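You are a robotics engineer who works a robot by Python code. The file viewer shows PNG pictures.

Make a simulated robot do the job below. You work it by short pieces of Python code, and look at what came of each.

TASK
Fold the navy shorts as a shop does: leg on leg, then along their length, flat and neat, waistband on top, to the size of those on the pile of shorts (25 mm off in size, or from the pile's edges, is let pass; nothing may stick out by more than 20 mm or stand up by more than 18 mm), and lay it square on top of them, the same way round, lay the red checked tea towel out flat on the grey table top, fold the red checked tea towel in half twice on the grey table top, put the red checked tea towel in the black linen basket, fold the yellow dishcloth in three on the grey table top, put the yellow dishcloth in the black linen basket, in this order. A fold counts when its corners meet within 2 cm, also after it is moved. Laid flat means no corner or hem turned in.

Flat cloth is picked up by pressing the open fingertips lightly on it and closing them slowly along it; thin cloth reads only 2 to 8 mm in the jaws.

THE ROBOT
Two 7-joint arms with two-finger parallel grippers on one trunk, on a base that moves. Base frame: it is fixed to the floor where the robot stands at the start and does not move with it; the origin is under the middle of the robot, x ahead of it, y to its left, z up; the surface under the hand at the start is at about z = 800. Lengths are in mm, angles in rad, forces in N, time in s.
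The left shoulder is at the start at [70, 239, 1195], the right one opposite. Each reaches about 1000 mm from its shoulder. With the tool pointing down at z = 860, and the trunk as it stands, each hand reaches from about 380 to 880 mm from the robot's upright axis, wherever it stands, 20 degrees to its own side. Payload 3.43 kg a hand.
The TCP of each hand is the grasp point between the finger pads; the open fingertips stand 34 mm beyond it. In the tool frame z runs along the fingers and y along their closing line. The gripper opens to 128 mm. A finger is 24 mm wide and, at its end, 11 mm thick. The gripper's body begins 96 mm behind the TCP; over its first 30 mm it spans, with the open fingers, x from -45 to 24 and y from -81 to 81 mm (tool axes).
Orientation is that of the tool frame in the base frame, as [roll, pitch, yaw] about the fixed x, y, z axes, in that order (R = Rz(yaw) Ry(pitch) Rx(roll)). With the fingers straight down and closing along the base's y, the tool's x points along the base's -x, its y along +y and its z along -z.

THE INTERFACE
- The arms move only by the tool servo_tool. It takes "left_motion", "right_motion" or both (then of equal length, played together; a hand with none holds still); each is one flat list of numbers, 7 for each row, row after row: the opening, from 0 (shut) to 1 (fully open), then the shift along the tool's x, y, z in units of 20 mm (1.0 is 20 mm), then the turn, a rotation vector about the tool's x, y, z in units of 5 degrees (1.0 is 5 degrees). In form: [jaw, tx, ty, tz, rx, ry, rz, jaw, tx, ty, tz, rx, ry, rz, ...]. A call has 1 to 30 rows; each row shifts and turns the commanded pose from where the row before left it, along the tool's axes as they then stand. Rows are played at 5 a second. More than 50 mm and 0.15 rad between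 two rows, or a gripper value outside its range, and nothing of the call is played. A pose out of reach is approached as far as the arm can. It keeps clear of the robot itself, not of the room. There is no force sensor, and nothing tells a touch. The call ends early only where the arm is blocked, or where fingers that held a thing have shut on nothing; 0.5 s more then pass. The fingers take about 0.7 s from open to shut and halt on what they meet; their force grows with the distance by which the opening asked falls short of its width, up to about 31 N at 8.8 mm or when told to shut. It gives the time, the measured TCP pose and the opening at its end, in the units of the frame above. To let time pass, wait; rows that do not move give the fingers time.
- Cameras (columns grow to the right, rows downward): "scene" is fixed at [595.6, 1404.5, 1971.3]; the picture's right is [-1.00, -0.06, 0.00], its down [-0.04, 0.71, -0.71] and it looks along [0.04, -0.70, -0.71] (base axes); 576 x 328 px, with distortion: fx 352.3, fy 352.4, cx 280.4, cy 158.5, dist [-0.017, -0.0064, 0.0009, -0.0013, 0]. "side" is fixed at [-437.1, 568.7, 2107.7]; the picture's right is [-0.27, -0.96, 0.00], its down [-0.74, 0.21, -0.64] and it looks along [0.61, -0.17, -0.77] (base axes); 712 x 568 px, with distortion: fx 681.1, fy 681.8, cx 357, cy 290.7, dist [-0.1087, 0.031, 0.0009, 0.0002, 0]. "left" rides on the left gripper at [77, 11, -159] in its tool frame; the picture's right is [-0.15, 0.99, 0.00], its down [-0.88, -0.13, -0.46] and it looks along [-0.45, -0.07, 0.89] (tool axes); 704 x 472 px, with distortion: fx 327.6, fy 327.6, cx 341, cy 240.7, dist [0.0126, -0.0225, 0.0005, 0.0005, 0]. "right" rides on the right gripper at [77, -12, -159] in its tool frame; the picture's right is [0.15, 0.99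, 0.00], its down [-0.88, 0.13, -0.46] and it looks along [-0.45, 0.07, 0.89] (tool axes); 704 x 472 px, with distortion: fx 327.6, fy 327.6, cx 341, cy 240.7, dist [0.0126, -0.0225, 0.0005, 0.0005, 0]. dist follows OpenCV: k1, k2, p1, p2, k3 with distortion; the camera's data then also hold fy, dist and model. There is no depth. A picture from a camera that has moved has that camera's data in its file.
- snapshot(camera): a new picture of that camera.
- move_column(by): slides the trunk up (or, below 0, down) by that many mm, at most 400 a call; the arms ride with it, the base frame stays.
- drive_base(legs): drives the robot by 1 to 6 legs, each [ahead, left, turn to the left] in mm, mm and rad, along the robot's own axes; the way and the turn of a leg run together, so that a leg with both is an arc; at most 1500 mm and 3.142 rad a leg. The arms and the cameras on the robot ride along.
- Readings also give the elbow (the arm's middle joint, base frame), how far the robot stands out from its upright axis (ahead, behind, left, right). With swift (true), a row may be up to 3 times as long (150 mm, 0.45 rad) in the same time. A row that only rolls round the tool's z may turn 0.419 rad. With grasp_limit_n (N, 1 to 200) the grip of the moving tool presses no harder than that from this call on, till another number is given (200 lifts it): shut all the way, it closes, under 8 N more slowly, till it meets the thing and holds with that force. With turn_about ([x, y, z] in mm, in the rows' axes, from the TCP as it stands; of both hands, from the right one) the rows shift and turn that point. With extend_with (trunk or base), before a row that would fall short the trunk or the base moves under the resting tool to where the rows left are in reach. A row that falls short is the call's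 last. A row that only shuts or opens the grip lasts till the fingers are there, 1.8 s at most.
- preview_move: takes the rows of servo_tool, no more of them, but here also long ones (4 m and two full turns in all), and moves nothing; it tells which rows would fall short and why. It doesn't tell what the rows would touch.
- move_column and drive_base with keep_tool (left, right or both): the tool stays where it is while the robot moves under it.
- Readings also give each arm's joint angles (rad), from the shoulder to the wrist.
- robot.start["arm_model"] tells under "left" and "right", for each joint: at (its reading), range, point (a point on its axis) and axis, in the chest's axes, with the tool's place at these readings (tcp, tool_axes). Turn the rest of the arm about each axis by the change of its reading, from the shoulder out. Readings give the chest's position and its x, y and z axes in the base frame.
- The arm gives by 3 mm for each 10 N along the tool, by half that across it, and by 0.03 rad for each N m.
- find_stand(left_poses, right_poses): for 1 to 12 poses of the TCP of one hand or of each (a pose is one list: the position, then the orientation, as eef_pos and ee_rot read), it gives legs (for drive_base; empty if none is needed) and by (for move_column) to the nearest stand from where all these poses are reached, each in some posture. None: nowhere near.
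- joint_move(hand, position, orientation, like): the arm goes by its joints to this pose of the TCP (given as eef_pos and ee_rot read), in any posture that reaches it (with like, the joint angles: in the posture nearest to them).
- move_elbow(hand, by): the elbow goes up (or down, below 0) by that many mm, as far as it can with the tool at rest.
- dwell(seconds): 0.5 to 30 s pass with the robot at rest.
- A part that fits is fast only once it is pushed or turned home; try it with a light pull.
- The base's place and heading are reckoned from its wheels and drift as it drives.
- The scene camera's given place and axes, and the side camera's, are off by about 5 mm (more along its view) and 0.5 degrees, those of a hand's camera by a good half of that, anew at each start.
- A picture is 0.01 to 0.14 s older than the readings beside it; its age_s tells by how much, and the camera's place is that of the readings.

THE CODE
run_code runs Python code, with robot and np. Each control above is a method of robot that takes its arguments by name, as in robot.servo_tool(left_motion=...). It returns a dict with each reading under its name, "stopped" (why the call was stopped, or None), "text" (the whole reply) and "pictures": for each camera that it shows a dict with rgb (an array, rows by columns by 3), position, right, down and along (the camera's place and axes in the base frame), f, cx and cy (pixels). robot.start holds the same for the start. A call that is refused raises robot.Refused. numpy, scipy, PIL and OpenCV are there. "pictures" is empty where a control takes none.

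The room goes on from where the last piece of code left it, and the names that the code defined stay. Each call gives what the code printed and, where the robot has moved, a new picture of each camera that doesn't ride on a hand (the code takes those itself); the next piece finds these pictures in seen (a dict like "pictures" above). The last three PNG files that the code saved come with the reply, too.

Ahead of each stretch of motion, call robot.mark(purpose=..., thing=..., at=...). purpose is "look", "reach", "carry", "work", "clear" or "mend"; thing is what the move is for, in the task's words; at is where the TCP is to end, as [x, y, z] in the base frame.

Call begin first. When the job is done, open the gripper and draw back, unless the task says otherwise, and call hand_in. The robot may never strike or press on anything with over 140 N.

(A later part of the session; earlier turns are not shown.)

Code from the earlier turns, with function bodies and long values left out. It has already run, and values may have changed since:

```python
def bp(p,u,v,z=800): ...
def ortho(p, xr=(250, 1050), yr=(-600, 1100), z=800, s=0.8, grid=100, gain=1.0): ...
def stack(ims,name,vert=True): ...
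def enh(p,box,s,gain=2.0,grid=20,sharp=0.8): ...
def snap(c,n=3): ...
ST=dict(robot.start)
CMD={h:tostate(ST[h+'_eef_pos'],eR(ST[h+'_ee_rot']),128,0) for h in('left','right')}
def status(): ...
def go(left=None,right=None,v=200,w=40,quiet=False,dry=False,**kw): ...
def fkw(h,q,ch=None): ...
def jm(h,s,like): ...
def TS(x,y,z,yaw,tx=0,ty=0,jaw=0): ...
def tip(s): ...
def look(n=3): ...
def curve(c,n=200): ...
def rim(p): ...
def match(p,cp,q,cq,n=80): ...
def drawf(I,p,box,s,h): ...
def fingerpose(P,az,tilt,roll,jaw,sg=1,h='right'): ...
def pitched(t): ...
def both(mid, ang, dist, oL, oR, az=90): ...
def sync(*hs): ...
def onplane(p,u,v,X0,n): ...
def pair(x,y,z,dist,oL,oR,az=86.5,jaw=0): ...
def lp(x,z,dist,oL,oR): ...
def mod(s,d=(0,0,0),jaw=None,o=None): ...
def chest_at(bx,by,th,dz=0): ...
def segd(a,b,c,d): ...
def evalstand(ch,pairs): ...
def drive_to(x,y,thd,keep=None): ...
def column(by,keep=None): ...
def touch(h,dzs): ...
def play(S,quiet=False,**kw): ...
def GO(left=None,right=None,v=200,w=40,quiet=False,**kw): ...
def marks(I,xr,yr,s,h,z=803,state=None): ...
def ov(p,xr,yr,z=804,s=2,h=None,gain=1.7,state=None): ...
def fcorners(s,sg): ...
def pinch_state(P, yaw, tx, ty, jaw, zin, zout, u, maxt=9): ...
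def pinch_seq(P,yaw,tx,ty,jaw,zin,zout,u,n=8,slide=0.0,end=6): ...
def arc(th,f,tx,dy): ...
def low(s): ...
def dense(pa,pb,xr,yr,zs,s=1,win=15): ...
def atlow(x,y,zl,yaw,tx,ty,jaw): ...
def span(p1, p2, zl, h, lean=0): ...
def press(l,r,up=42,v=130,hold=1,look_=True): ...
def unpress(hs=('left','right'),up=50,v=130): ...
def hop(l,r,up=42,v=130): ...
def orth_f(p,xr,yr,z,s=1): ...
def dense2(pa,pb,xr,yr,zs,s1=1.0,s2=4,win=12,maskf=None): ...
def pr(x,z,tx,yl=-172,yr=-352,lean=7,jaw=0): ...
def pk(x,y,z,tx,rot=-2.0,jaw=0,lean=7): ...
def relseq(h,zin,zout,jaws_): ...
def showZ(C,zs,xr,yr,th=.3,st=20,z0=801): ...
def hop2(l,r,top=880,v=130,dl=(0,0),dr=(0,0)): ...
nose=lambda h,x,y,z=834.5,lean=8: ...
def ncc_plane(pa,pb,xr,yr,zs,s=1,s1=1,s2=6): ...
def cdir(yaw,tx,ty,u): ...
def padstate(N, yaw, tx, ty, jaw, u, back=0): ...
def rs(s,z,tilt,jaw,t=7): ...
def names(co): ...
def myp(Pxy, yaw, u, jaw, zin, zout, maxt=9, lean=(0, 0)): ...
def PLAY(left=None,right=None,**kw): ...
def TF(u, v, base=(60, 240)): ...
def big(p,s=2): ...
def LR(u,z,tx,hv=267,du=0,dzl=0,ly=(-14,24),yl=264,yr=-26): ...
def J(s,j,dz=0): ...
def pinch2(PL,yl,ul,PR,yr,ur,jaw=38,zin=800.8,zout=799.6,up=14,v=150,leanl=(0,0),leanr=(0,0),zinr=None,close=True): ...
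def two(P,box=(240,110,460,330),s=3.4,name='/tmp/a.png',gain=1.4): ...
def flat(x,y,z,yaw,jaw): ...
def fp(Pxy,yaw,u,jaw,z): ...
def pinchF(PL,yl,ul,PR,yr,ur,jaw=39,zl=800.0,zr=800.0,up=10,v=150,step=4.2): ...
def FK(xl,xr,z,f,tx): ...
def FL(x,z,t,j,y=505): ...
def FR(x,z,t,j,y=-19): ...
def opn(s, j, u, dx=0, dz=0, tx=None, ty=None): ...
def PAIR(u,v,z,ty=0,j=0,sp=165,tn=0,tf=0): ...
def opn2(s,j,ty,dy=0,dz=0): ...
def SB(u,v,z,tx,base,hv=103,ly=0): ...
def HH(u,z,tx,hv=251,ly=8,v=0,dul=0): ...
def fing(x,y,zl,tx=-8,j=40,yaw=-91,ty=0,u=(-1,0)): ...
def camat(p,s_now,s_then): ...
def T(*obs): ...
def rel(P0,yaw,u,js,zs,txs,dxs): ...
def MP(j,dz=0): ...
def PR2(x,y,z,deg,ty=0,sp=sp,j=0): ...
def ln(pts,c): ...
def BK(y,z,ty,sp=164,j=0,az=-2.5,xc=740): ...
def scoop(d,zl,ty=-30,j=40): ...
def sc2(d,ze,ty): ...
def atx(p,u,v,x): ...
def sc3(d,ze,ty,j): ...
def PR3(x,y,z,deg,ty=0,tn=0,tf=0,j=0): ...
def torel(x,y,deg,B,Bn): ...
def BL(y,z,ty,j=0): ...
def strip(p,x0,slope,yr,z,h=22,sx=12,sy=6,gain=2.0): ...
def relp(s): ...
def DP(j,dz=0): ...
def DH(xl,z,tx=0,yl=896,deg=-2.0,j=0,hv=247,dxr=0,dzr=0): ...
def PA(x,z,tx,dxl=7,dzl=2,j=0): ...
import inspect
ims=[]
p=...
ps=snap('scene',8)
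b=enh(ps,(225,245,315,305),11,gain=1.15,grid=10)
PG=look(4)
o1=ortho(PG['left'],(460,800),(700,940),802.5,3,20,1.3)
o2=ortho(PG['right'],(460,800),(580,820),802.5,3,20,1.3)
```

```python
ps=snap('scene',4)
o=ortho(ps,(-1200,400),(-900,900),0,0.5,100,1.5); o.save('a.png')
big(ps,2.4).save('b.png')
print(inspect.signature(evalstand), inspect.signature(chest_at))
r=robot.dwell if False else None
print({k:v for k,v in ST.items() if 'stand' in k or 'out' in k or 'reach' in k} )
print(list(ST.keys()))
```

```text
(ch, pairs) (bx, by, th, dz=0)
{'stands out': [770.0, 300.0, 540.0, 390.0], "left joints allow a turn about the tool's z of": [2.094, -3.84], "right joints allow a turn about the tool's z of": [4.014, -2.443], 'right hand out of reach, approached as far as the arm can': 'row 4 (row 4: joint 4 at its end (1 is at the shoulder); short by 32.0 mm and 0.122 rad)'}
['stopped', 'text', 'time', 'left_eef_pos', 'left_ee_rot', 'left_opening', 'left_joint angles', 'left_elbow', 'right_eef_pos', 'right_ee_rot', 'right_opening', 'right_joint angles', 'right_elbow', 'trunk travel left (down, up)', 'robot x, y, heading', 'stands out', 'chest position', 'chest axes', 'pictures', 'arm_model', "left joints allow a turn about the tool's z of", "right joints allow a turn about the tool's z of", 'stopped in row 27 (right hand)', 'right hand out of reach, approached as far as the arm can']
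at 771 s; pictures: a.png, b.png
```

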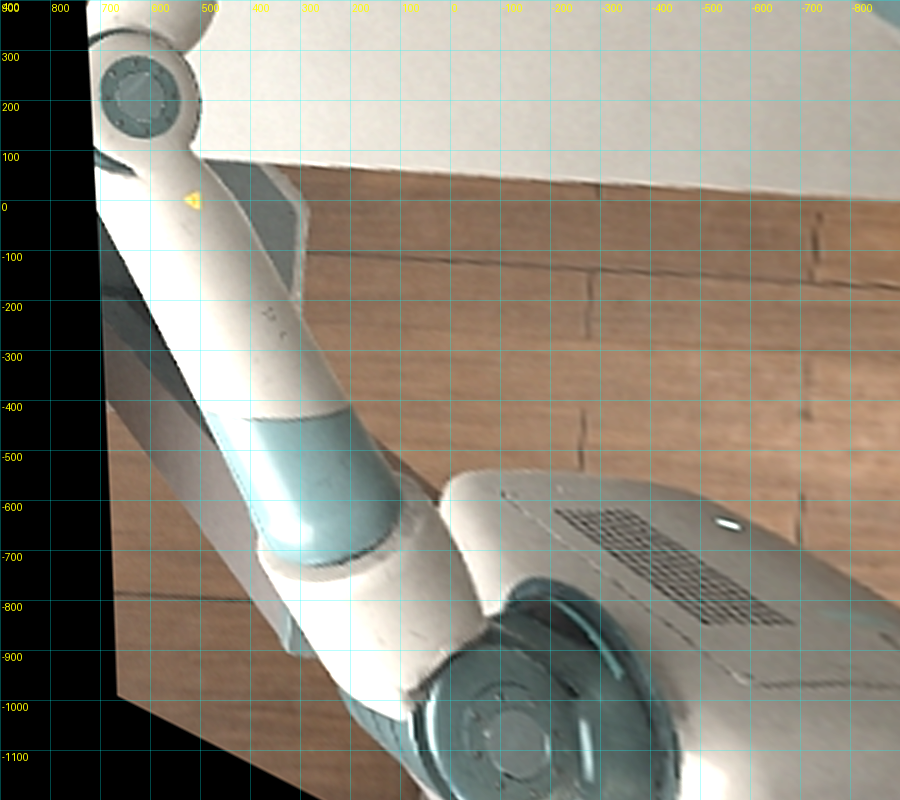

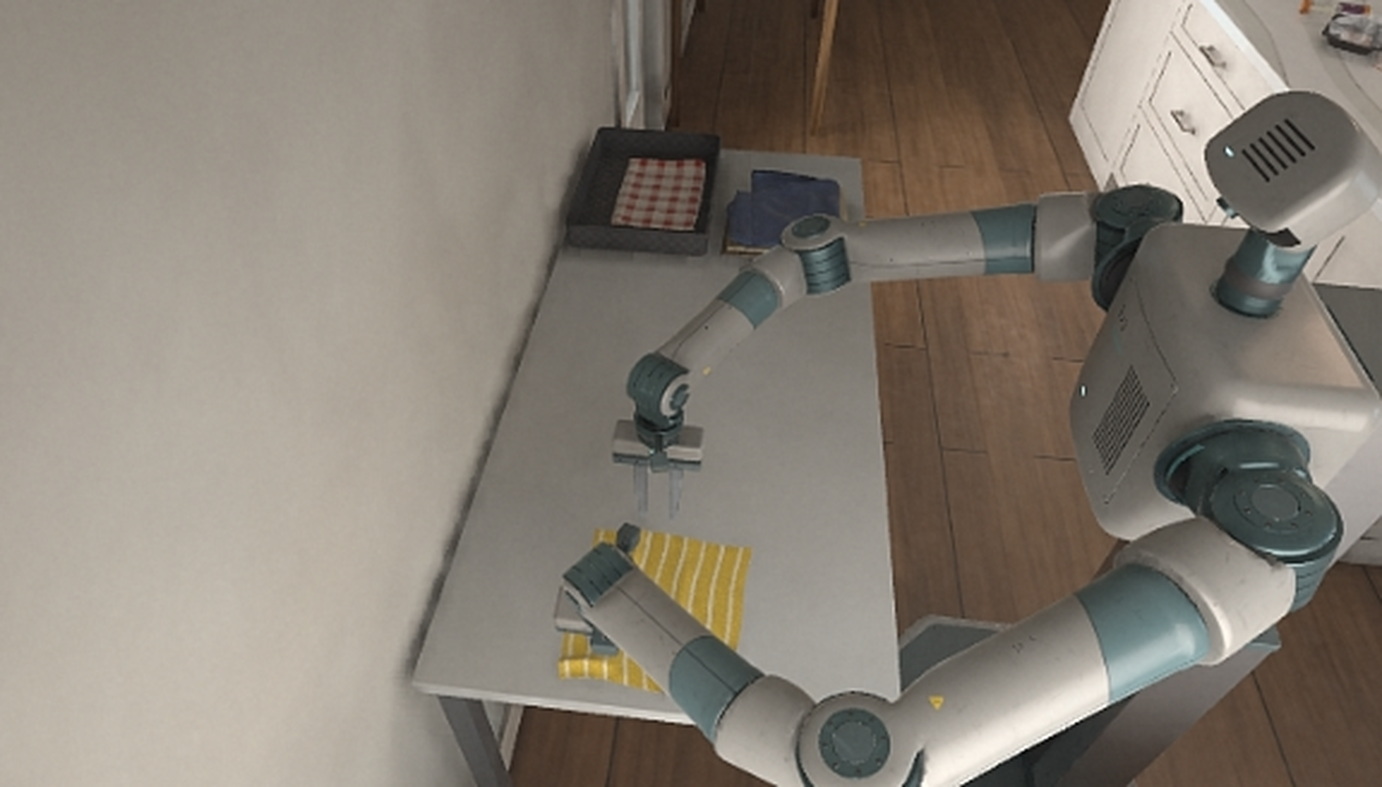

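```python
for uv in [(1072,122),(1105,195),(1380,560)]:
    print(bp(ps,uv[0]/2.4,uv[1]/2.4,0))
def pair(x,yc,z,tx,j=0,h=107,az=-3.0,ty=2):
    a=np.radians(az); d=np.array([-np.sin(a),np.cos(a)])*h
    return TS(x+d[0],yc+d[1],z,90+az,tx,-ty,j),TS(x-d[0],yc-d[1],z,-90+az,tx,ty,j)
for bx in (-280,-330,-380):
    sh=-26.8-bx
    seq=[pair(272+sh,660,985,10),pair(437+sh,660,880,0),pair(400+sh,660,875,10),pair(320+sh,660,811,45),pair(285+sh,660,803,30),pair(258+sh,660,798,58),pair(258+sh,660,900,58),pair(300+sh,660,1000,10)]
    print(bx); go(left=[s[0] for s in seq],right=[s[1] for s in seq],v=600,w=200,dry=True)
```

```text
[-1105.84 -2336.39    -0.  ]
[-1072.98 -1718.13     0.  ]
[-1302.36    53.63    -0.  ]
-280
preview 58 rows: left hand would fall short: row 21, 22, 23, 24, 25 (row 21: joint 3, 5 at its end (1 is at the shoulder); short by 10.0 mm and 0.122 rad; another posture of the arm reaches the last pose; with extend_with the robot looks for a place from which the rows are in reach)
right hand would fall short: row 18, 21, 22, 23, 24, 25, 26 (row 18: joint 5 at its end (1 is at the shoulder); short by 25.0 mm and 0.087 rad; another posture of the arm reaches the last pose; with extend_with the robot looks for a place from which the rows are in reach)
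-330
preview 56 rows: left hand would fall short: row 21, 22, 23, 24, 25 (row 21: joint 3, 5 at its end (1 is at the shoulder); short by 7.0 mm and 0.087 rad; another posture of the arm reaches the last pose; with extend_with the robot looks for a place from which the rows are in reach)
right hand would fall short: row 17, 21, 22, 23, 24, 25, 26 (row 17: joint 5 at its end (1 is at the shoulder); short by 4.0 mm and 0.017 rad; another posture of the arm reaches the last pose; with extend_with the robot looks for a place from which the rows are in reach)
-380
preview 55 rows: left hand would fall short: row 12, 21, 22, 23, 24, 25 (row 12: the arm is stretched; short by 10.0 mm and 0.0 rad; another posture of the arm reaches the last pose; with extend_with the robot looks for a place from which the rows are in reach)
right hand would fall short: row 12, 20, 21, 22, 23, 24, 25, 26 (row 12: the arm is stretched; short by 9.0 mm and 0.0 rad; another posture of the arm reaches the last pose; with extend_with the robot looks for a place from which the rows are in reach)
at 771 s; pictures: scene, side
```

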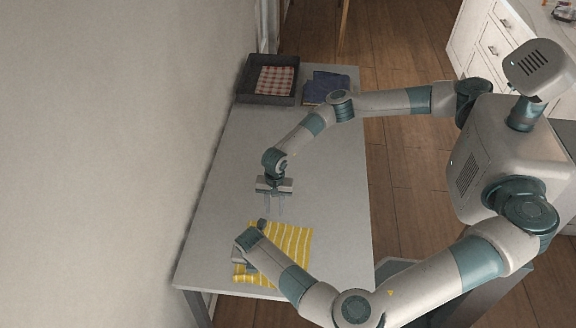

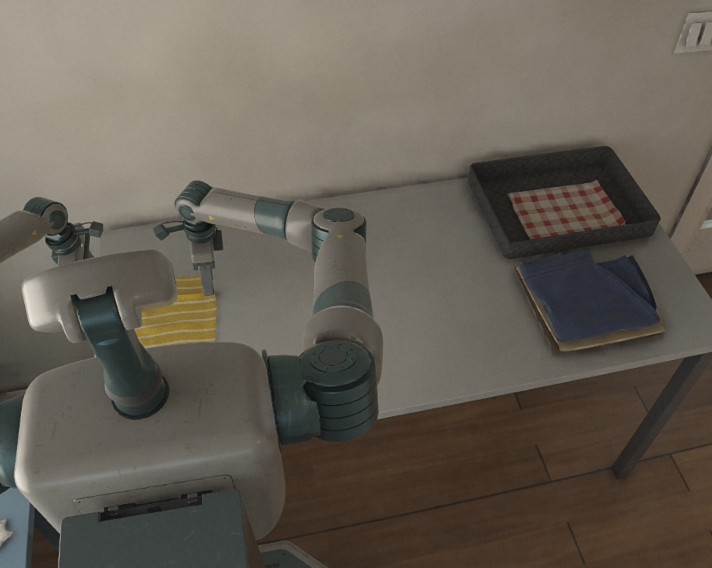

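```python
print(ST['trunk travel left (down, up)'])
for bx,dz in ((-330,100),(-330,180),(-380,120),(-380,200),(-380,260)):
    sh=-26.8-bx
    seq=[pair(272+sh,675,985+dz,10),pair(430+sh,675,880+dz,5),pair(400+sh,675,875+dz,10),pair(320+sh,675,811+dz,45),pair(285+sh,675,803+dz,30),pair(258+sh,675,798+dz,58),pair(258+sh,675,900+dz,58),pair(300+sh,675,1000+dz,10)]
    print(bx,dz); go(left=[s[0] for s in seq],right=[s[1] for s in seq],v=600,w=200,dry=True)
```

```text
[-795.0, 145.0]
-330 100
preview 59 rows: left hand would fall short: row 22, 23, 24 (row 22: joint 3, 5 at its end (1 is at the shoulder); short by 7.0 mm and 0.105 rad; another posture of the arm reaches the last pose; with extend_with the robot looks for a place from which the rows are in reach)
right hand would fall short: row 22, 23, 24, 25 (row 22: joint 5 at its end (1 is at the shoulder); short by 14.0 mm and 0.209 rad; another posture of the arm reaches the last pose; with extend_with the robot looks for a place from which the rows are in reach)
-330 180
preview 63 rows: right hand would fall short: row 23 (row 23: joint 5 at its end (1 is at the shoulder); short by 6.0 mm and 0.105 rad; another posture of the arm reaches the last pose; with extend_with the robot looks for a place from which the rows are in reach)
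-380 120
preview 59 rows: left hand would fall short: row 22, 23 (row 22: joint 3, 5 at its end (1 is at the shoulder); short by 3.0 mm and 0.052 rad; another posture of the arm reaches the last pose; with extend_with the robot looks for a place from which the rows are in reach)
right hand would fall short: row 22, 23, 24 (row 22: joint 5 at its end (1 is at the shoulder); short by 9.0 mm and 0.14 rad; another posture of the arm reaches the last pose; with extend_with the robot looks for a place from which the rows are in reach)
-380 200
preview 63 rows: every row is in reach
-380 260
preview 67 rows: every row is in reach
at 771 s; pictures: scene, side
```

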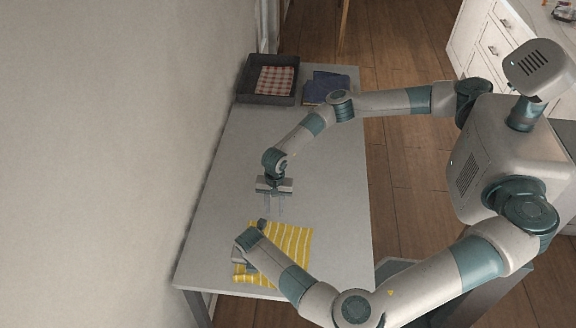

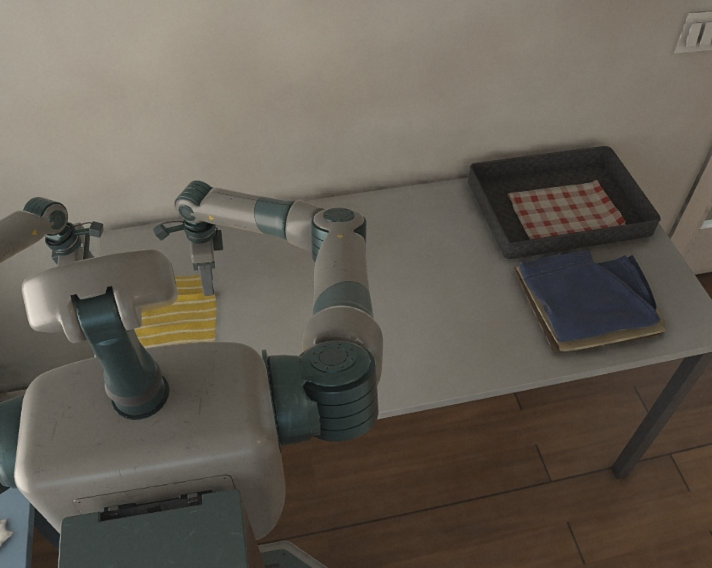

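```python
robot.mark(purpose='reach',thing='yellow dishcloth',at=[594,876,835])
def PP(z,j,d=0): return TS(594+d,876,z,87.5,0,-2,j),TS(585+d,663,z,-92.5,0,2,j)
l,r=PP(822,31)
GO(left=[TS(612,876,850,87.5,0,-5,33),l],right=[TS(598,658,845,-92.5,0,3,33),r],v=140,w=40,quiet=True)
PH=look(3)
o1=ortho(PH['left'],(530,660),(820,920),802.5,6,10,1.3); o2=ortho(PH['right'],(530,660),(620,720),802.5,6,10,1.3)
stack([o1,o2],'a.png',False)
status()
```

```text
left meas [594.3 877.6 855.3  87.5  -0.   -2.1  31.7] err [ 0.3  0.4 -0.7  0.  -0.  -0.1] q [ 1.29  0.64 -1.74  1.59 -1.8   1.21 -0.57] elb [404.0, 1144.0, 1210.0]
right meas [585.1 660.5 856.2 -92.6   0.    2.1  31.7] err [ 0.1 -1.3  0.2 -0.1  0.   0.1] q [ 1.18  0.25 -1.56  1.42 -1.92  1.39 -0.38] elb [418.0, 360.0, 1155.0]
t 773.8 chest [-25.0, 692.7, 1315.6] base [-26.8, 687.0, -0.042]
at 774 s; pictures: scene, side, a.png
```

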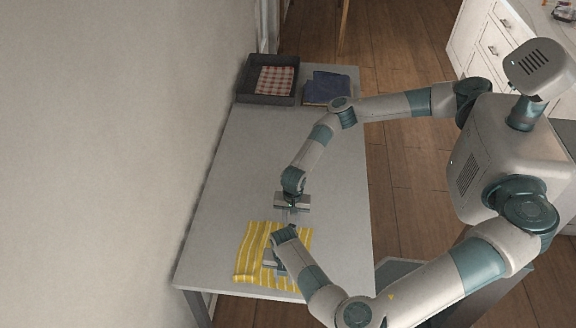

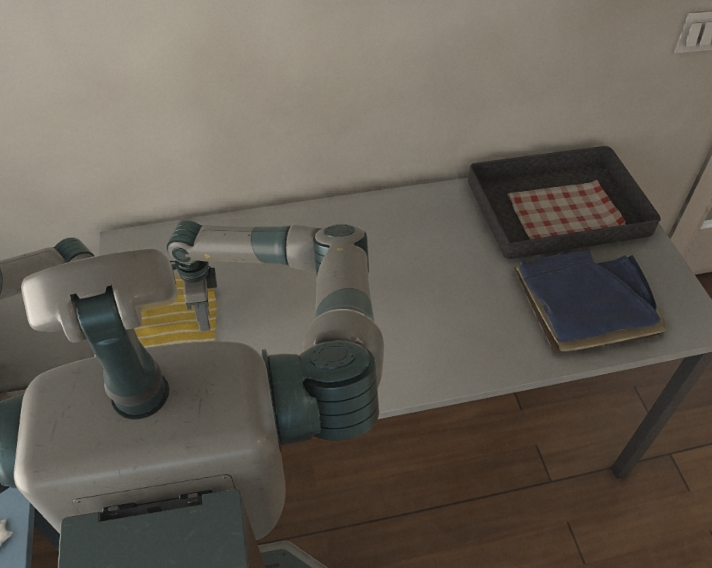

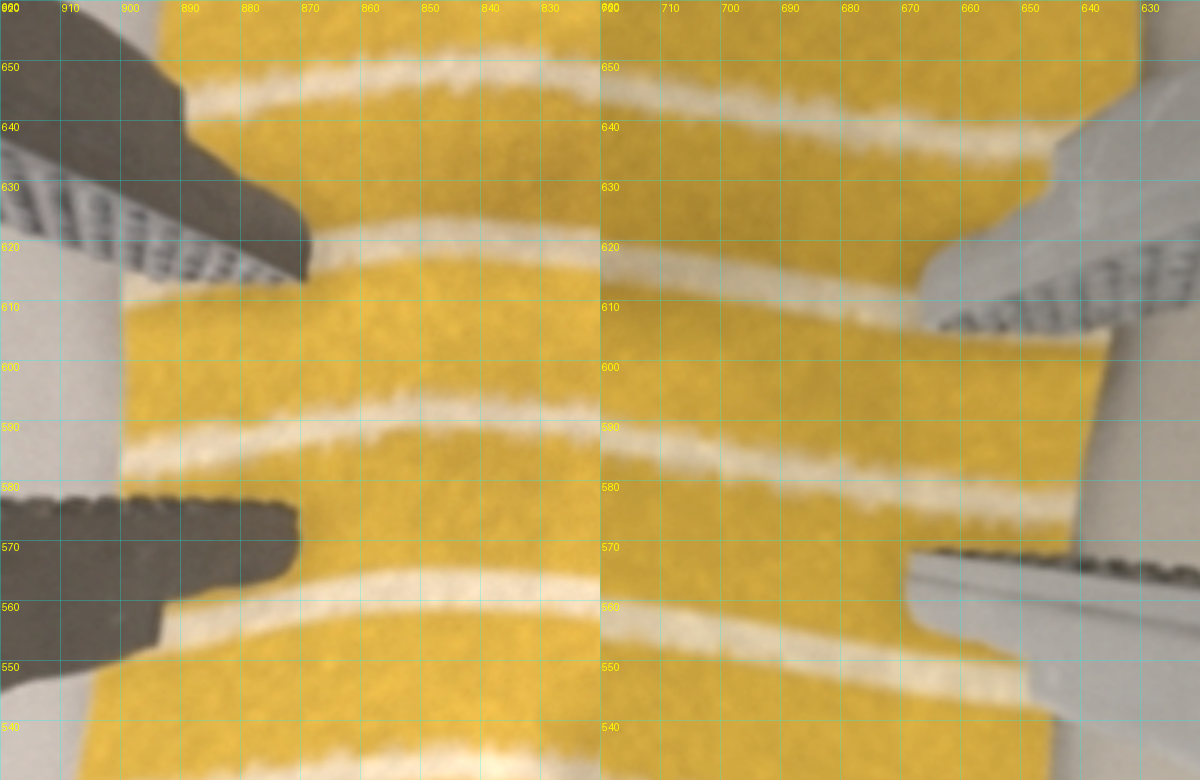

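```python
l,r=PP(800.7,31,0.5)
GO(left=[l],right=[r],v=40,quiet=True)
rows=[PP(800.7-0.1*(i%2),j,0.5+0.15*(i%2)) for i,j in enumerate([26.5,22,17.5,13,8.5,4,0,0])]
PLAY(left=[x[0] for x in rows],right=[x[1] for x in rows])
l,r=PP(835,0,-4)
GO(left=[l],right=[r],v=60,quiet=True)
PI=look(3)
two(PI,box=(220,60,460,300),s=3.0,name='a.png')
ps=snap('scene',8)
b=enh(ps,(225,200,335,305),9,gain=1.15,grid=10); b.save('b.png')
status()
```

```text
left meas [595.  876.6 836.6  87.4   0.4  -1.9   1.4] err [ 0.4 -0.6  2.  -0.1  0.4  0.1] q [ 1.26  0.62 -1.75  1.56 -1.82  1.18 -0.58] elb [404.0, 1138.0, 1199.0]
right meas [585.8 661.2 836.4 -92.3  -0.    1.8   7.2] err [ 0.1 -0.6  1.8  0.2 -0.  -0.2] q [ 1.16  0.24 -1.58  1.37 -1.94  1.37 -0.4 ] elb [415.0, 367.0, 1145.0]
t 778.7 chest [-25.8, 692.7, 1315.6] base [-26.8, 687.0, -0.042]
STOPPED stopped in row 3 (right hand): the held thing left the tool; the commanded pose is now the measured one | time: 779.7
left_eef_pos: [592.0, 877.0, 854.3]
left_ee_rot: [-3.135, -0.033, -1.616]
left_opening: 1.4
left_joint angles: [1.286, 0.637, -1.74, 1.599, -1.812, 1.211, -0.56]
left_elbow: [403.0, 1145.0, 1209.0]
right_eef_pos: [582.8, 660.5, 855.4]
right_ee_rot: [-3.14, -0.031, 1.529]
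right_opening: 0.7
right_joint angles: [1.18, 0.25, -1.567, 1.422, -1.925, 1.396, -0.37]
right_elbow: [418.0, 361.0, 1154.0]
left joints allow a turn about the tool's z of: [2.443, -3.665]
right joints allow a turn a
NOTE ['stopped in row 3 (right hand): the held thing left the tool; the commanded pose is now the measured one']
left meas [592.  877.  854.3  87.4   0.3  -1.9   1.4] err [  2.   -0.2 -14.7  -0.1   0.3   0.1] q [ 1.29  0.64 -1.74  1.6  -1.81  1.21 -0.56] elb [403.0, 1145.0, 1209.0]
right meas [582.8 660.5 855.4 -92.4  -0.    1.8   0.7] err [  1.8  -1.3 -13.6   0.1  -0.   -0.2] q [ 1.18  0.25 -1.57  1.42 -1.92  1.4  -0.37] elb [418.0, 361.0, 1154.0]
t 779.7 chest [-25.3, 692.8, 1315.5] base [-26.9, 687.0, -0.042]
Traceback (most recent call last):
  File "code313", line 6, in <module>
    GO(left=[l],right=[r],v=60,quiet=True)
    ~~^^^^^^^^^^^^^^^^^^^^^^^^^^^^^^^^^^^^
  File "code62", line 21, in GO
    return play(S,quiet,**kw)
  File "code62", line 12, in play
    status();sync(*(['left','right'] if r['stopped'] else hs));raise RuntimeError('stopped/short')
                                                               ^^^^^^^^^^^^^^^^^^^^^^^^^^^^^^^^^^^
RuntimeError: stopped/short
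at 780 s; pictures: scene, side
```

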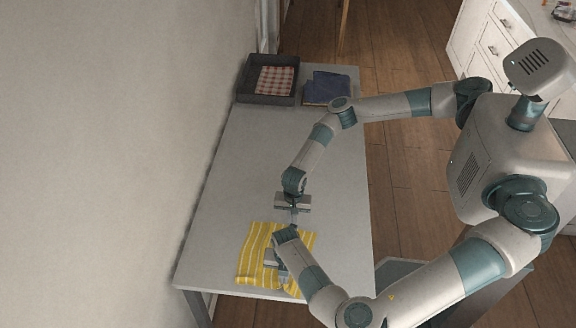

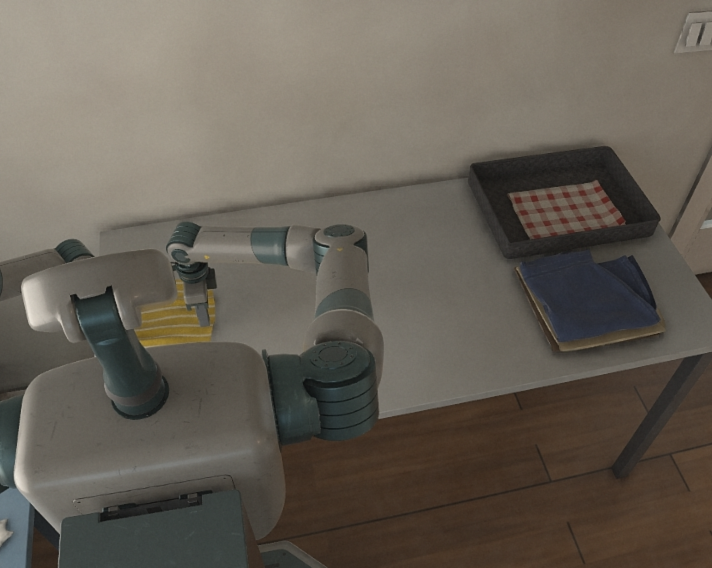

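```python
PI=look(4)
two(PI,box=(220,60,460,300),s=3.0,name='a.png')
o1=ortho(PI['left'],(460,800),(700,940),802.5,3,20,1.3); o2=ortho(PI['right'],(460,800),(580,820),802.5,3,20,1.3)
stack([o1,o2],'b.png',False)
print(CMD)
```

```text
{'left': array([592.  , 877.  , 854.3 ,  87.42,   0.29,  -1.91,   0.  ]), 'right': array([582.8 , 660.5 , 855.4 , -92.39,  -0.02,   1.78,   0.  ])}
at 780 s; pictures: a.png, b.png
```

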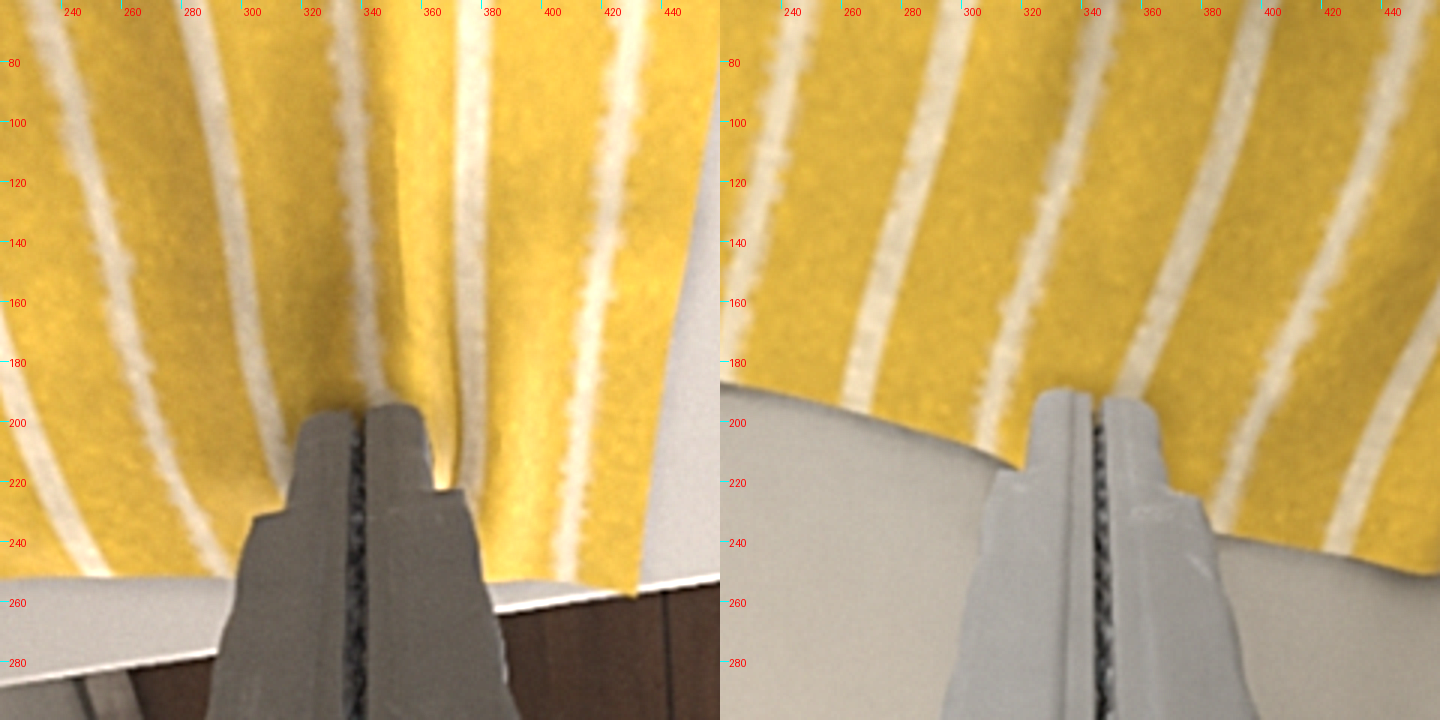

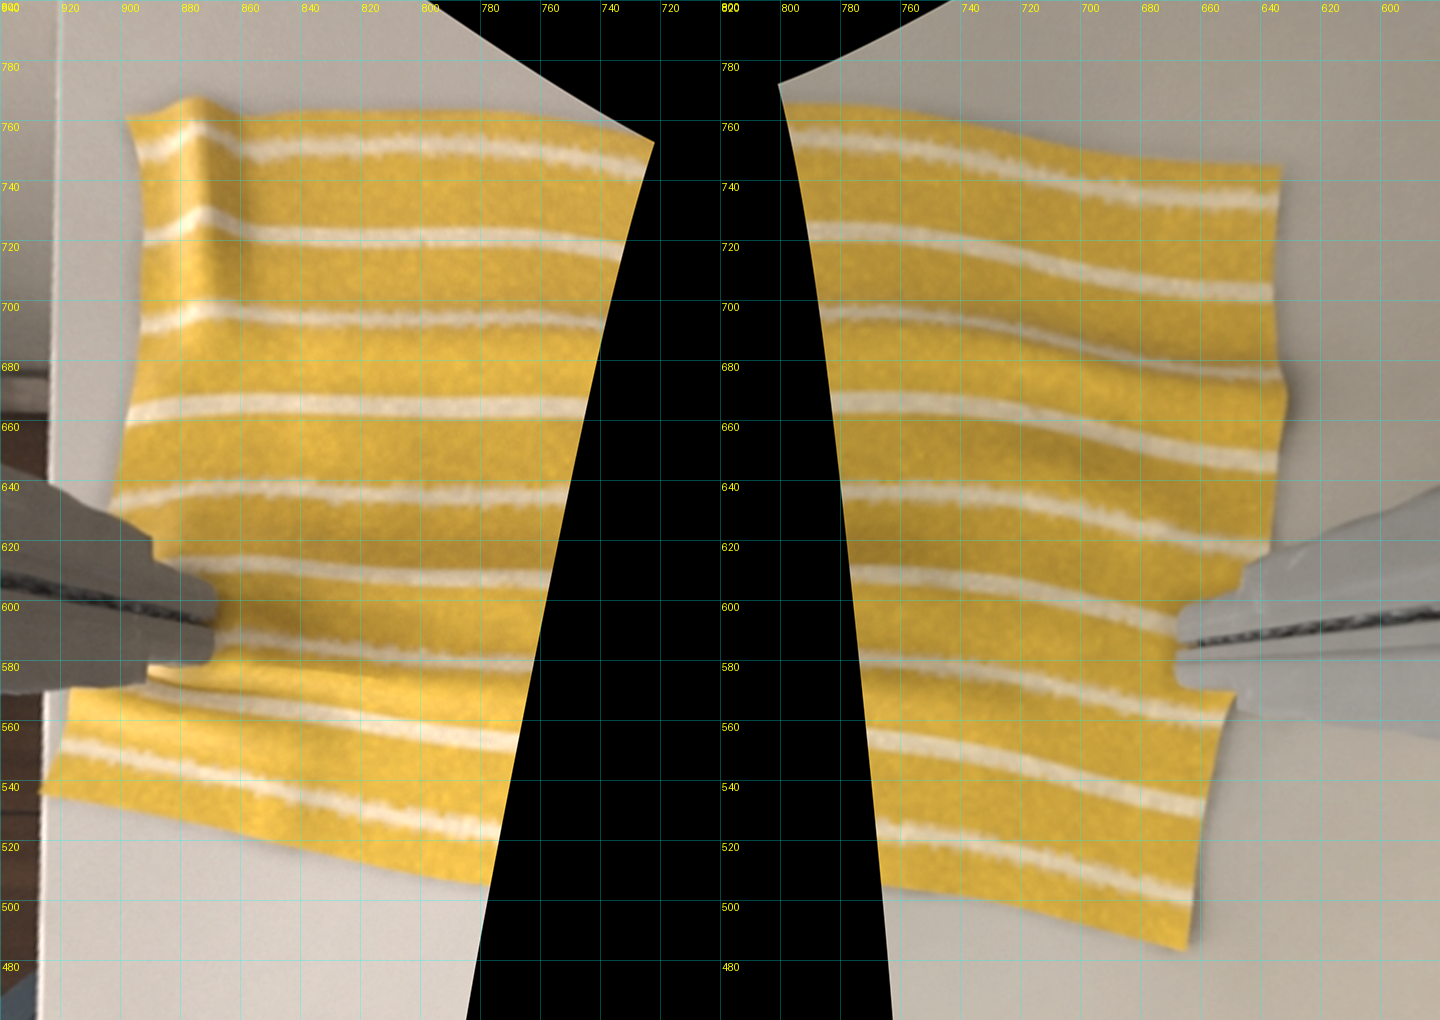

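```python
ps=snap('scene',10)
b=enh(ps,(250,255,310,305),17,gain=1.15,grid=5); b.save('b.png')
enh(PI['left'],(290,130,420,270),7,gain=1.2,grid=10).save('a.png')
# stereo of crest with previous picture impossible; project guesses
for z in (803,812,820): print(z, bp(PI['left'],362,200,z), bp(PI['left'],355,100,z))
```

```text
803 [577.62 874.05 803.  ] [571.54 813.05 803.  ]
812 [577.56 871.01 812.  ] [571.75 812.64 812.  ]
820 [577.5 868.3 820. ] [571.92 812.28 820.  ]
at 780 s; pictures: b.png, a.png
```

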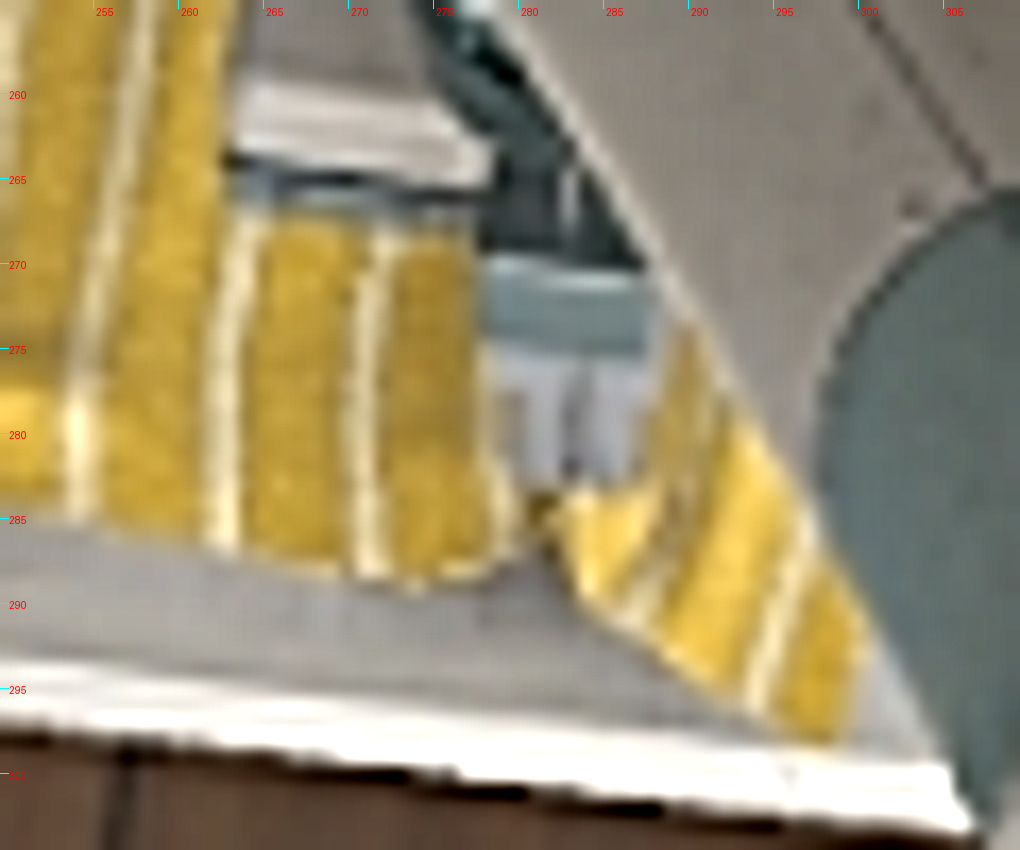

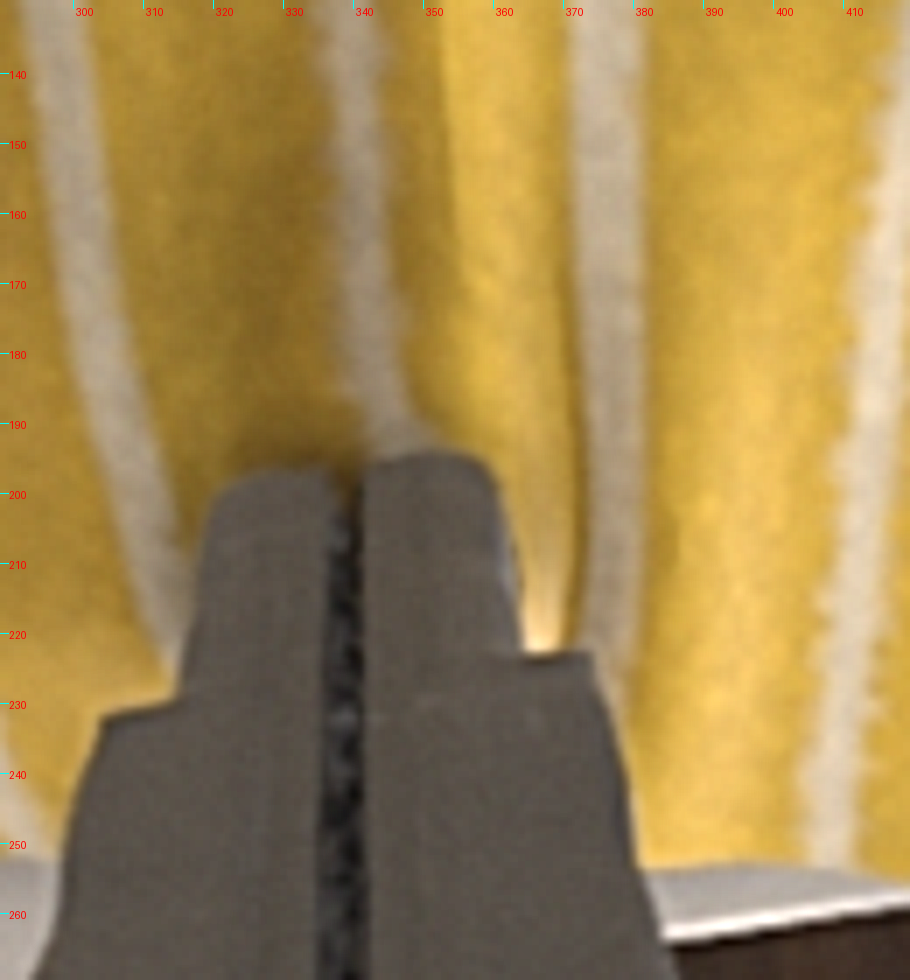

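```python
robot.mark(purpose='mend',thing='yellow dishcloth',at=[592,872,848])
GO(left=[TS(592,872,802.0,87.5,0,-2,0)],right=[TS(572,672,818,-96,0,2,20)],v=40,quiet=True)
js=[6,13,20,27,34,42]
PLAY(left=[TS(592+0.15*(i%2),872,802.0-0.1*(i%2),87.5,0,-2,j) for i,j in enumerate(js)],right=[TS(572-0.3*i,672+0.5*i,818,-96,0,2,min(42,24+5*i)) for i,j in enumerate(js)])
GO(left=[TS(592,876,818,87.5,0,-2,42)],v=50,quiet=True)
PH=look(3)
o1=ortho(PH['left'],(490,660),(820,930),802.5,5,10,1.3); o2=ortho(PH['right'],(470,640),(620,730),802.5,5,10,1.3)
stack([o1,o2],'a.png',False)
status()
```

```text
left meas [592.2 873.  836.8  87.6   0.   -2.   41.4] err [ 0.1 -0.2  0.9  0.1  0.  -0. ] q [ 1.26  0.62 -1.74  1.56 -1.82  1.19 -0.57] elb [404.0, 1137.0, 1198.0]
right meas [570.7 673.6 852.3 -96.   -0.2   2.   42.1] err [ 0.2  0.3  0.3  0.  -0.2  0. ] q [ 1.16  0.24 -1.56  1.44 -1.94  1.4  -0.27] elb [417.0, 367.0, 1149.0]
t 783.4 chest [-25.4, 692.7, 1315.6] base [-26.8, 687.0, -0.042]
left meas [591.8 877.  852.1  87.6   0.   -2.1  41.4] err [-0.2 -0.2  0.1  0.1  0.  -0.1] q [ 1.28  0.64 -1.74  1.59 -1.81  1.21 -0.56] elb [403.0, 1144.0, 1207.0]
right meas [570.9 673.6 852.2 -96.   -0.2   2.   42.1] err [ 0.4  0.3  0.2  0.  -0.2  0. ] q [ 1.16  0.24 -1.56  1.44 -1.94  1.4  -0.27] elb [417.0, 367.0, 1149.0]
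t 784.4 chest [-25.1, 692.8, 1315.5] base [-26.8, 687.0, -0.042]
at 784 s; pictures: scene, side, a.png
```

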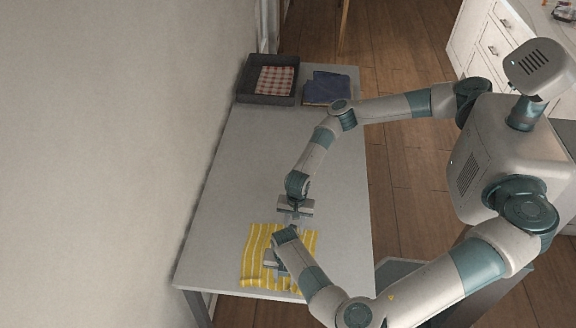

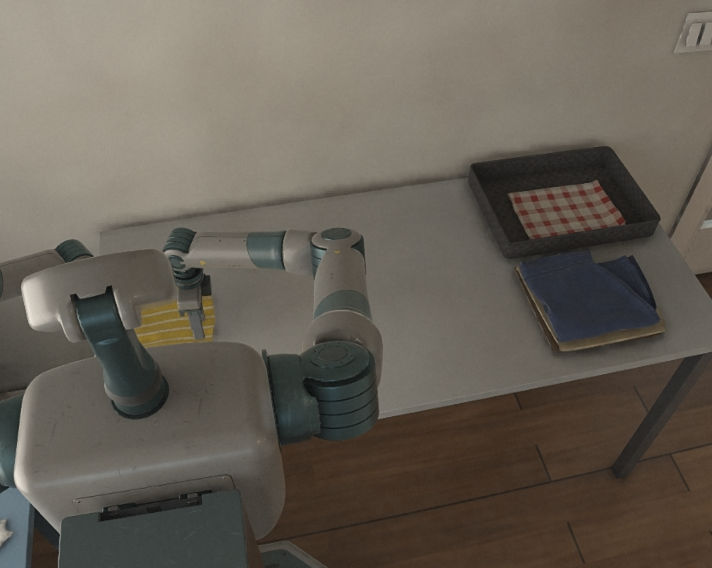

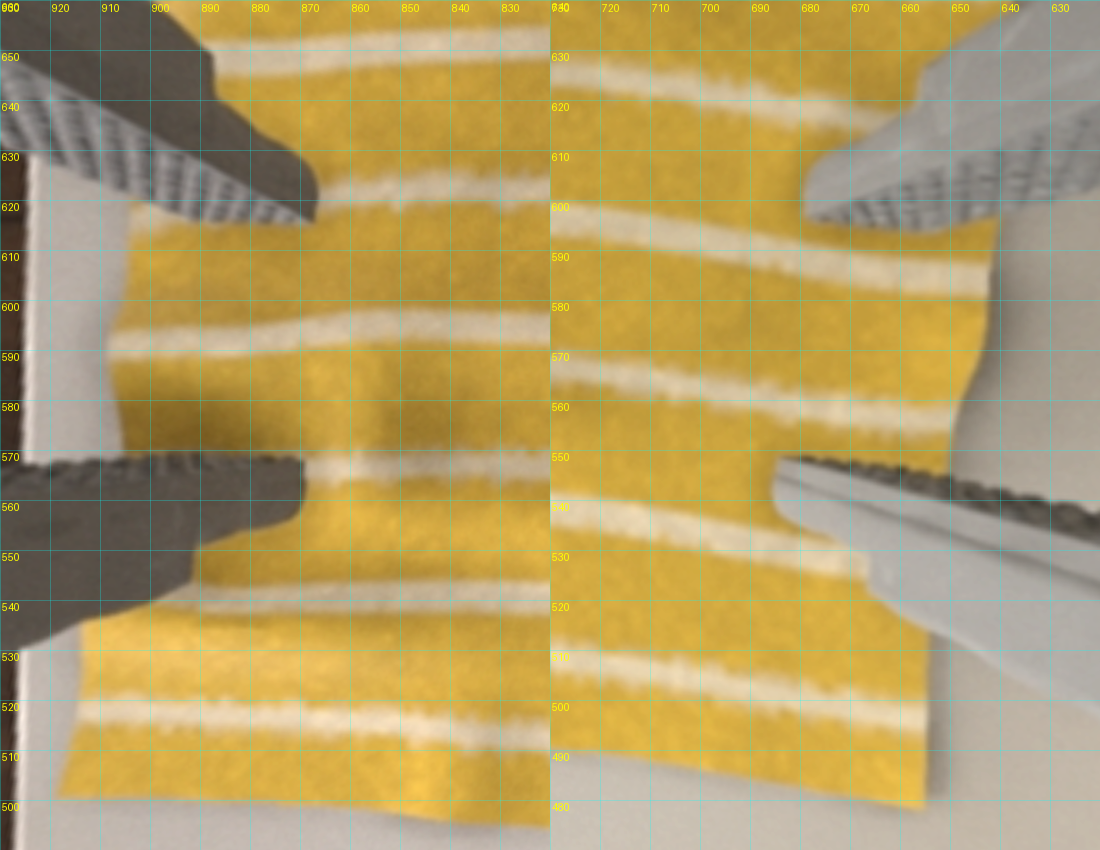

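```python
GO(left=[TS(575,881,812,88,0,-1,16)],right=[TS(566.5,673,815,-98,0,1,42)],v=60,quiet=True)
GO(left=[TS(575,881,800.7,88,0,-1,16)],v=35,quiet=True)
js=[21,26,31,36,41]
PLAY(left=[TS(575+0.15*(i%2),881,800.7-0.1*(i%2),88,0,-1,j) for i,j in enumerate(js)])
GO(left=[TS(575,881,813,88,0,-1,42)],v=50,quiet=True)
PH=look(3)
o1=ortho(PH['left'],(490,660),(820,930),802.5,5,10,1.3); o2=ortho(PH['right'],(470,640),(620,730),802.5,5,10,1.3)
stack([o1,o2],'a.png',False)
ps=snap('scene',10)
b=enh(ps,(255,260,320,305),15,gain=1.15,grid=5); b.save('b.png')
```

```text
left meas [575.3 881.5 836.4  88.    0.1  -1.1  40.3] err [ 0.3 -0.1  1.7 -0.   0.1 -0.1] q [ 1.25  0.65 -1.75  1.62 -1.85  1.2  -0.52] elb [397.0, 1149.0, 1198.0]
right meas [566.3 672.3 848.9 -98.1  -0.2   1.1  42.1] err [-0.2 -0.1 -0.1 -0.1 -0.2  0.1] q [ 1.16  0.23 -1.57  1.45 -1.95  1.41 -0.22] elb [416.0, 368.0, 1146.0]
t 788.2 chest [-25.7, 692.6, 1315.6] base [-26.8, 687.0, -0.042]
at 789 s; pictures: scene, side, a.png, b.png
```

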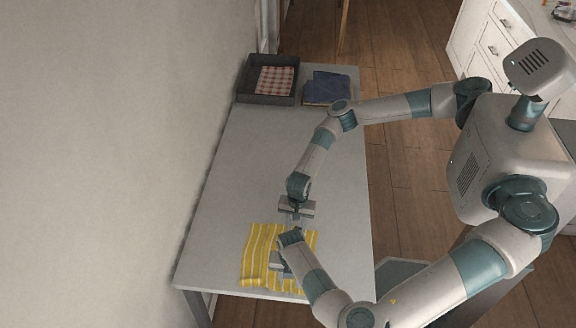

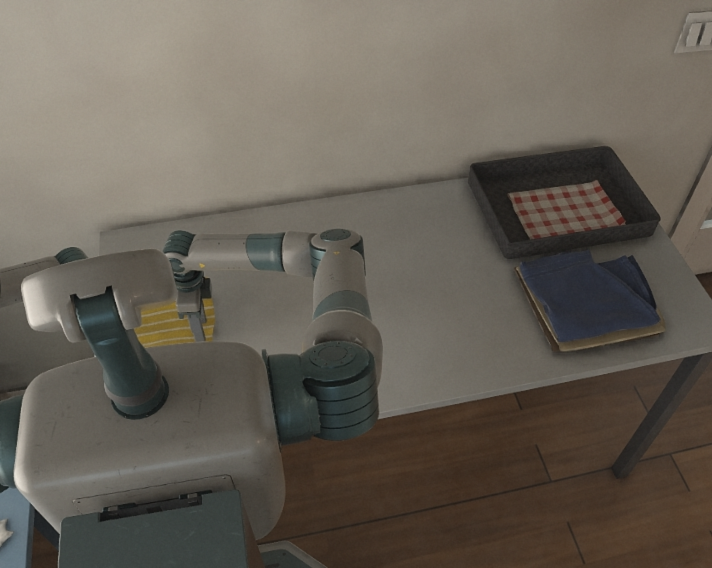

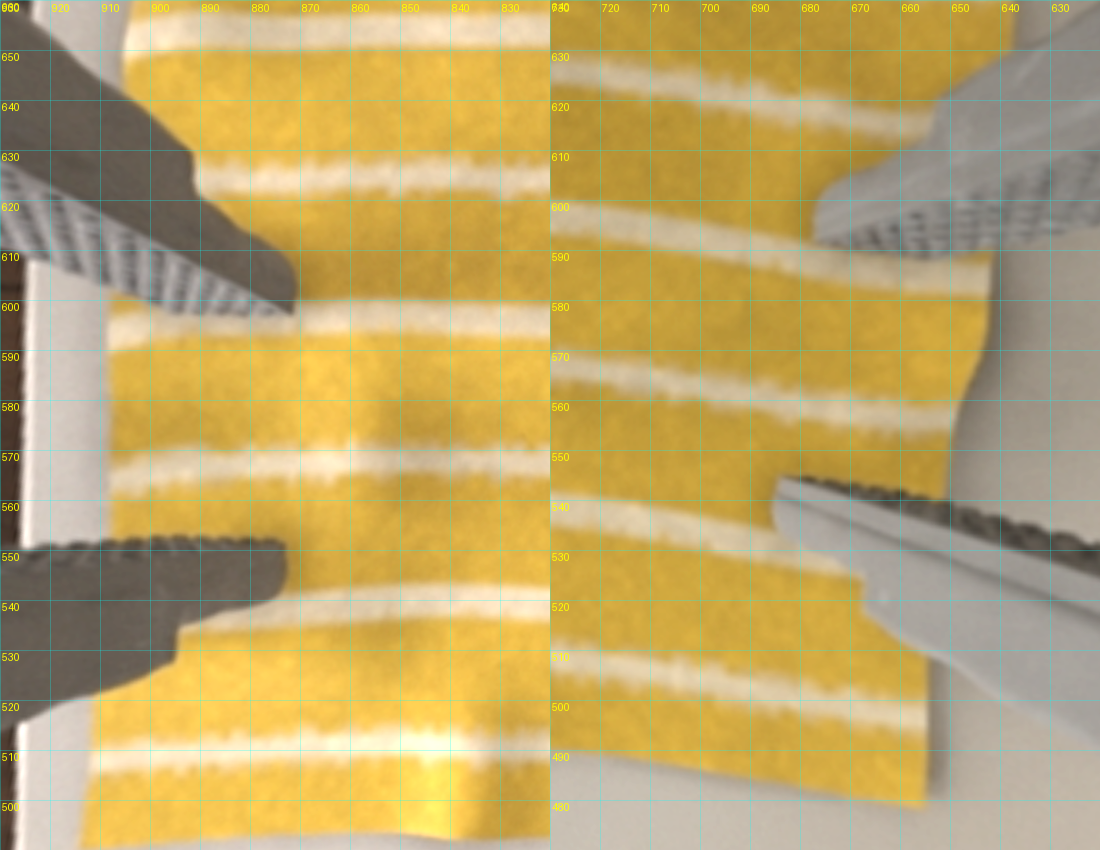

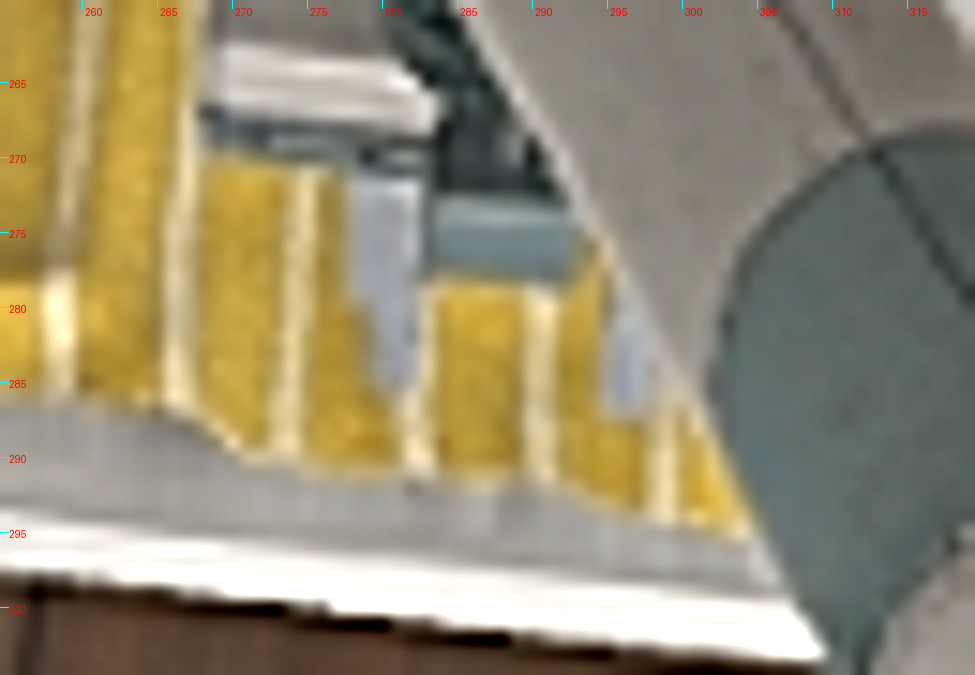

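```python
import dis,io
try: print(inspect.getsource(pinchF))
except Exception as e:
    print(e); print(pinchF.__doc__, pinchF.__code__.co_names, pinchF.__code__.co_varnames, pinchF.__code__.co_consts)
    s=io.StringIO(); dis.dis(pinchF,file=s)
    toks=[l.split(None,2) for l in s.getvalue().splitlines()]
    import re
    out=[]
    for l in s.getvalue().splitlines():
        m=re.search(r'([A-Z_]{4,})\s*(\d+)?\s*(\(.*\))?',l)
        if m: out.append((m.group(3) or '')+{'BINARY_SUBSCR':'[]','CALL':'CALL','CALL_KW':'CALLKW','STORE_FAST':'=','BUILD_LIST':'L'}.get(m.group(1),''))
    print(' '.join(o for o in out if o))
```

```text
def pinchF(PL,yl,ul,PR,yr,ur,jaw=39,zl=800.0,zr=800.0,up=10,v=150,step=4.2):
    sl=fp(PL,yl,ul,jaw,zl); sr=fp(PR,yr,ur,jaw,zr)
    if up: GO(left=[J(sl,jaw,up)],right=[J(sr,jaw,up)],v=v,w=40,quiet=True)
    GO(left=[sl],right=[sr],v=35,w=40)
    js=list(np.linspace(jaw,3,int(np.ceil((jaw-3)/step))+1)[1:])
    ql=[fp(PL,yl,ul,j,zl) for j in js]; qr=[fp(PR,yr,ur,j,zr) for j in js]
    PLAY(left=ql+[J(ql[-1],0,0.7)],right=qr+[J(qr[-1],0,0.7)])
at 789 s; pictures: none, as the robot has not moved
```

```python
robot.mark(purpose='reach',thing='yellow dishcloth',at=[554,882,835])
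def fp2(P,yaw,u,jaw,z,ty):
    u=np.array(u,float); u/=np.linalg.norm(u); c=np.array(P)-u*jaw/2
    return TS(c[0],c[1],z,yaw,0,ty,jaw)
PLx=(554.3,882.7); PRx=(546.4,675.4); ul=(-1,0.035); ur=(-0.993,0.122)
def pp(j,z=800.0): return fp2(PLx,88,ul,j,z,-1),fp2(PRx,-97,ur,j,z,1)
l,r=pp(40.5)
GO(left=[l],right=[r],v=35)
js=list(np.linspace(40.5,3,10)[1:])
q=[pp(j) for j in js]
PLAY(left=[x[0] for x in q]+[J(q[-1][0],0,0.7)],right=[x[1] for x in q]+[J(q[-1][1],0,0.7)])
PI=look(3)
two(PI,box=(220,60,460,300),s=3.0,name='a.png')
```

```text
left meas [574.4 882.3 836.3  88.   -0.   -1.1  40.7] err [-0.1 -0.3  2.3 -0.  -0.  -0.1] q [ 1.25  0.65 -1.75  1.62 -1.85  1.21 -0.52] elb [397.0, 1149.0, 1198.0]
right meas [566.1 672.5 835.8 -97.2   0.1   1.   40. ] err [-0.4  0.2  1.8 -0.2  0.1 -0. ] q [ 1.14  0.23 -1.58  1.43 -1.97  1.39 -0.25] elb [414.0, 371.0, 1140.0]
t 790.8 chest [-26.3, 692.9, 1315.7] base [-26.8, 687.1, -0.04]
left meas [556.  882.6 836.3  87.8   0.1  -1.    2.5] err [ 0.2 -0.6  1.6 -0.2  0.1  0. ] q [ 1.25  0.67 -1.75  1.69 -1.88  1.21 -0.48] elb [391.0, 1158.0, 1197.0]
right meas [548.  675.2 835.9 -96.8  -0.1   0.7   2.2] err [ 0.1  0.6  1.2  0.2 -0.1 -0.3] q [ 1.14  0.24 -1.59  1.49 -1.98  1.41 -0.2 ] elb [412.0, 367.0, 1138.0]
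t 793.5 chest [-26.1, 692.7, 1315.6] base [-26.9, 687.0, -0.042]
at 794 s; pictures: scene, side, a.png
```

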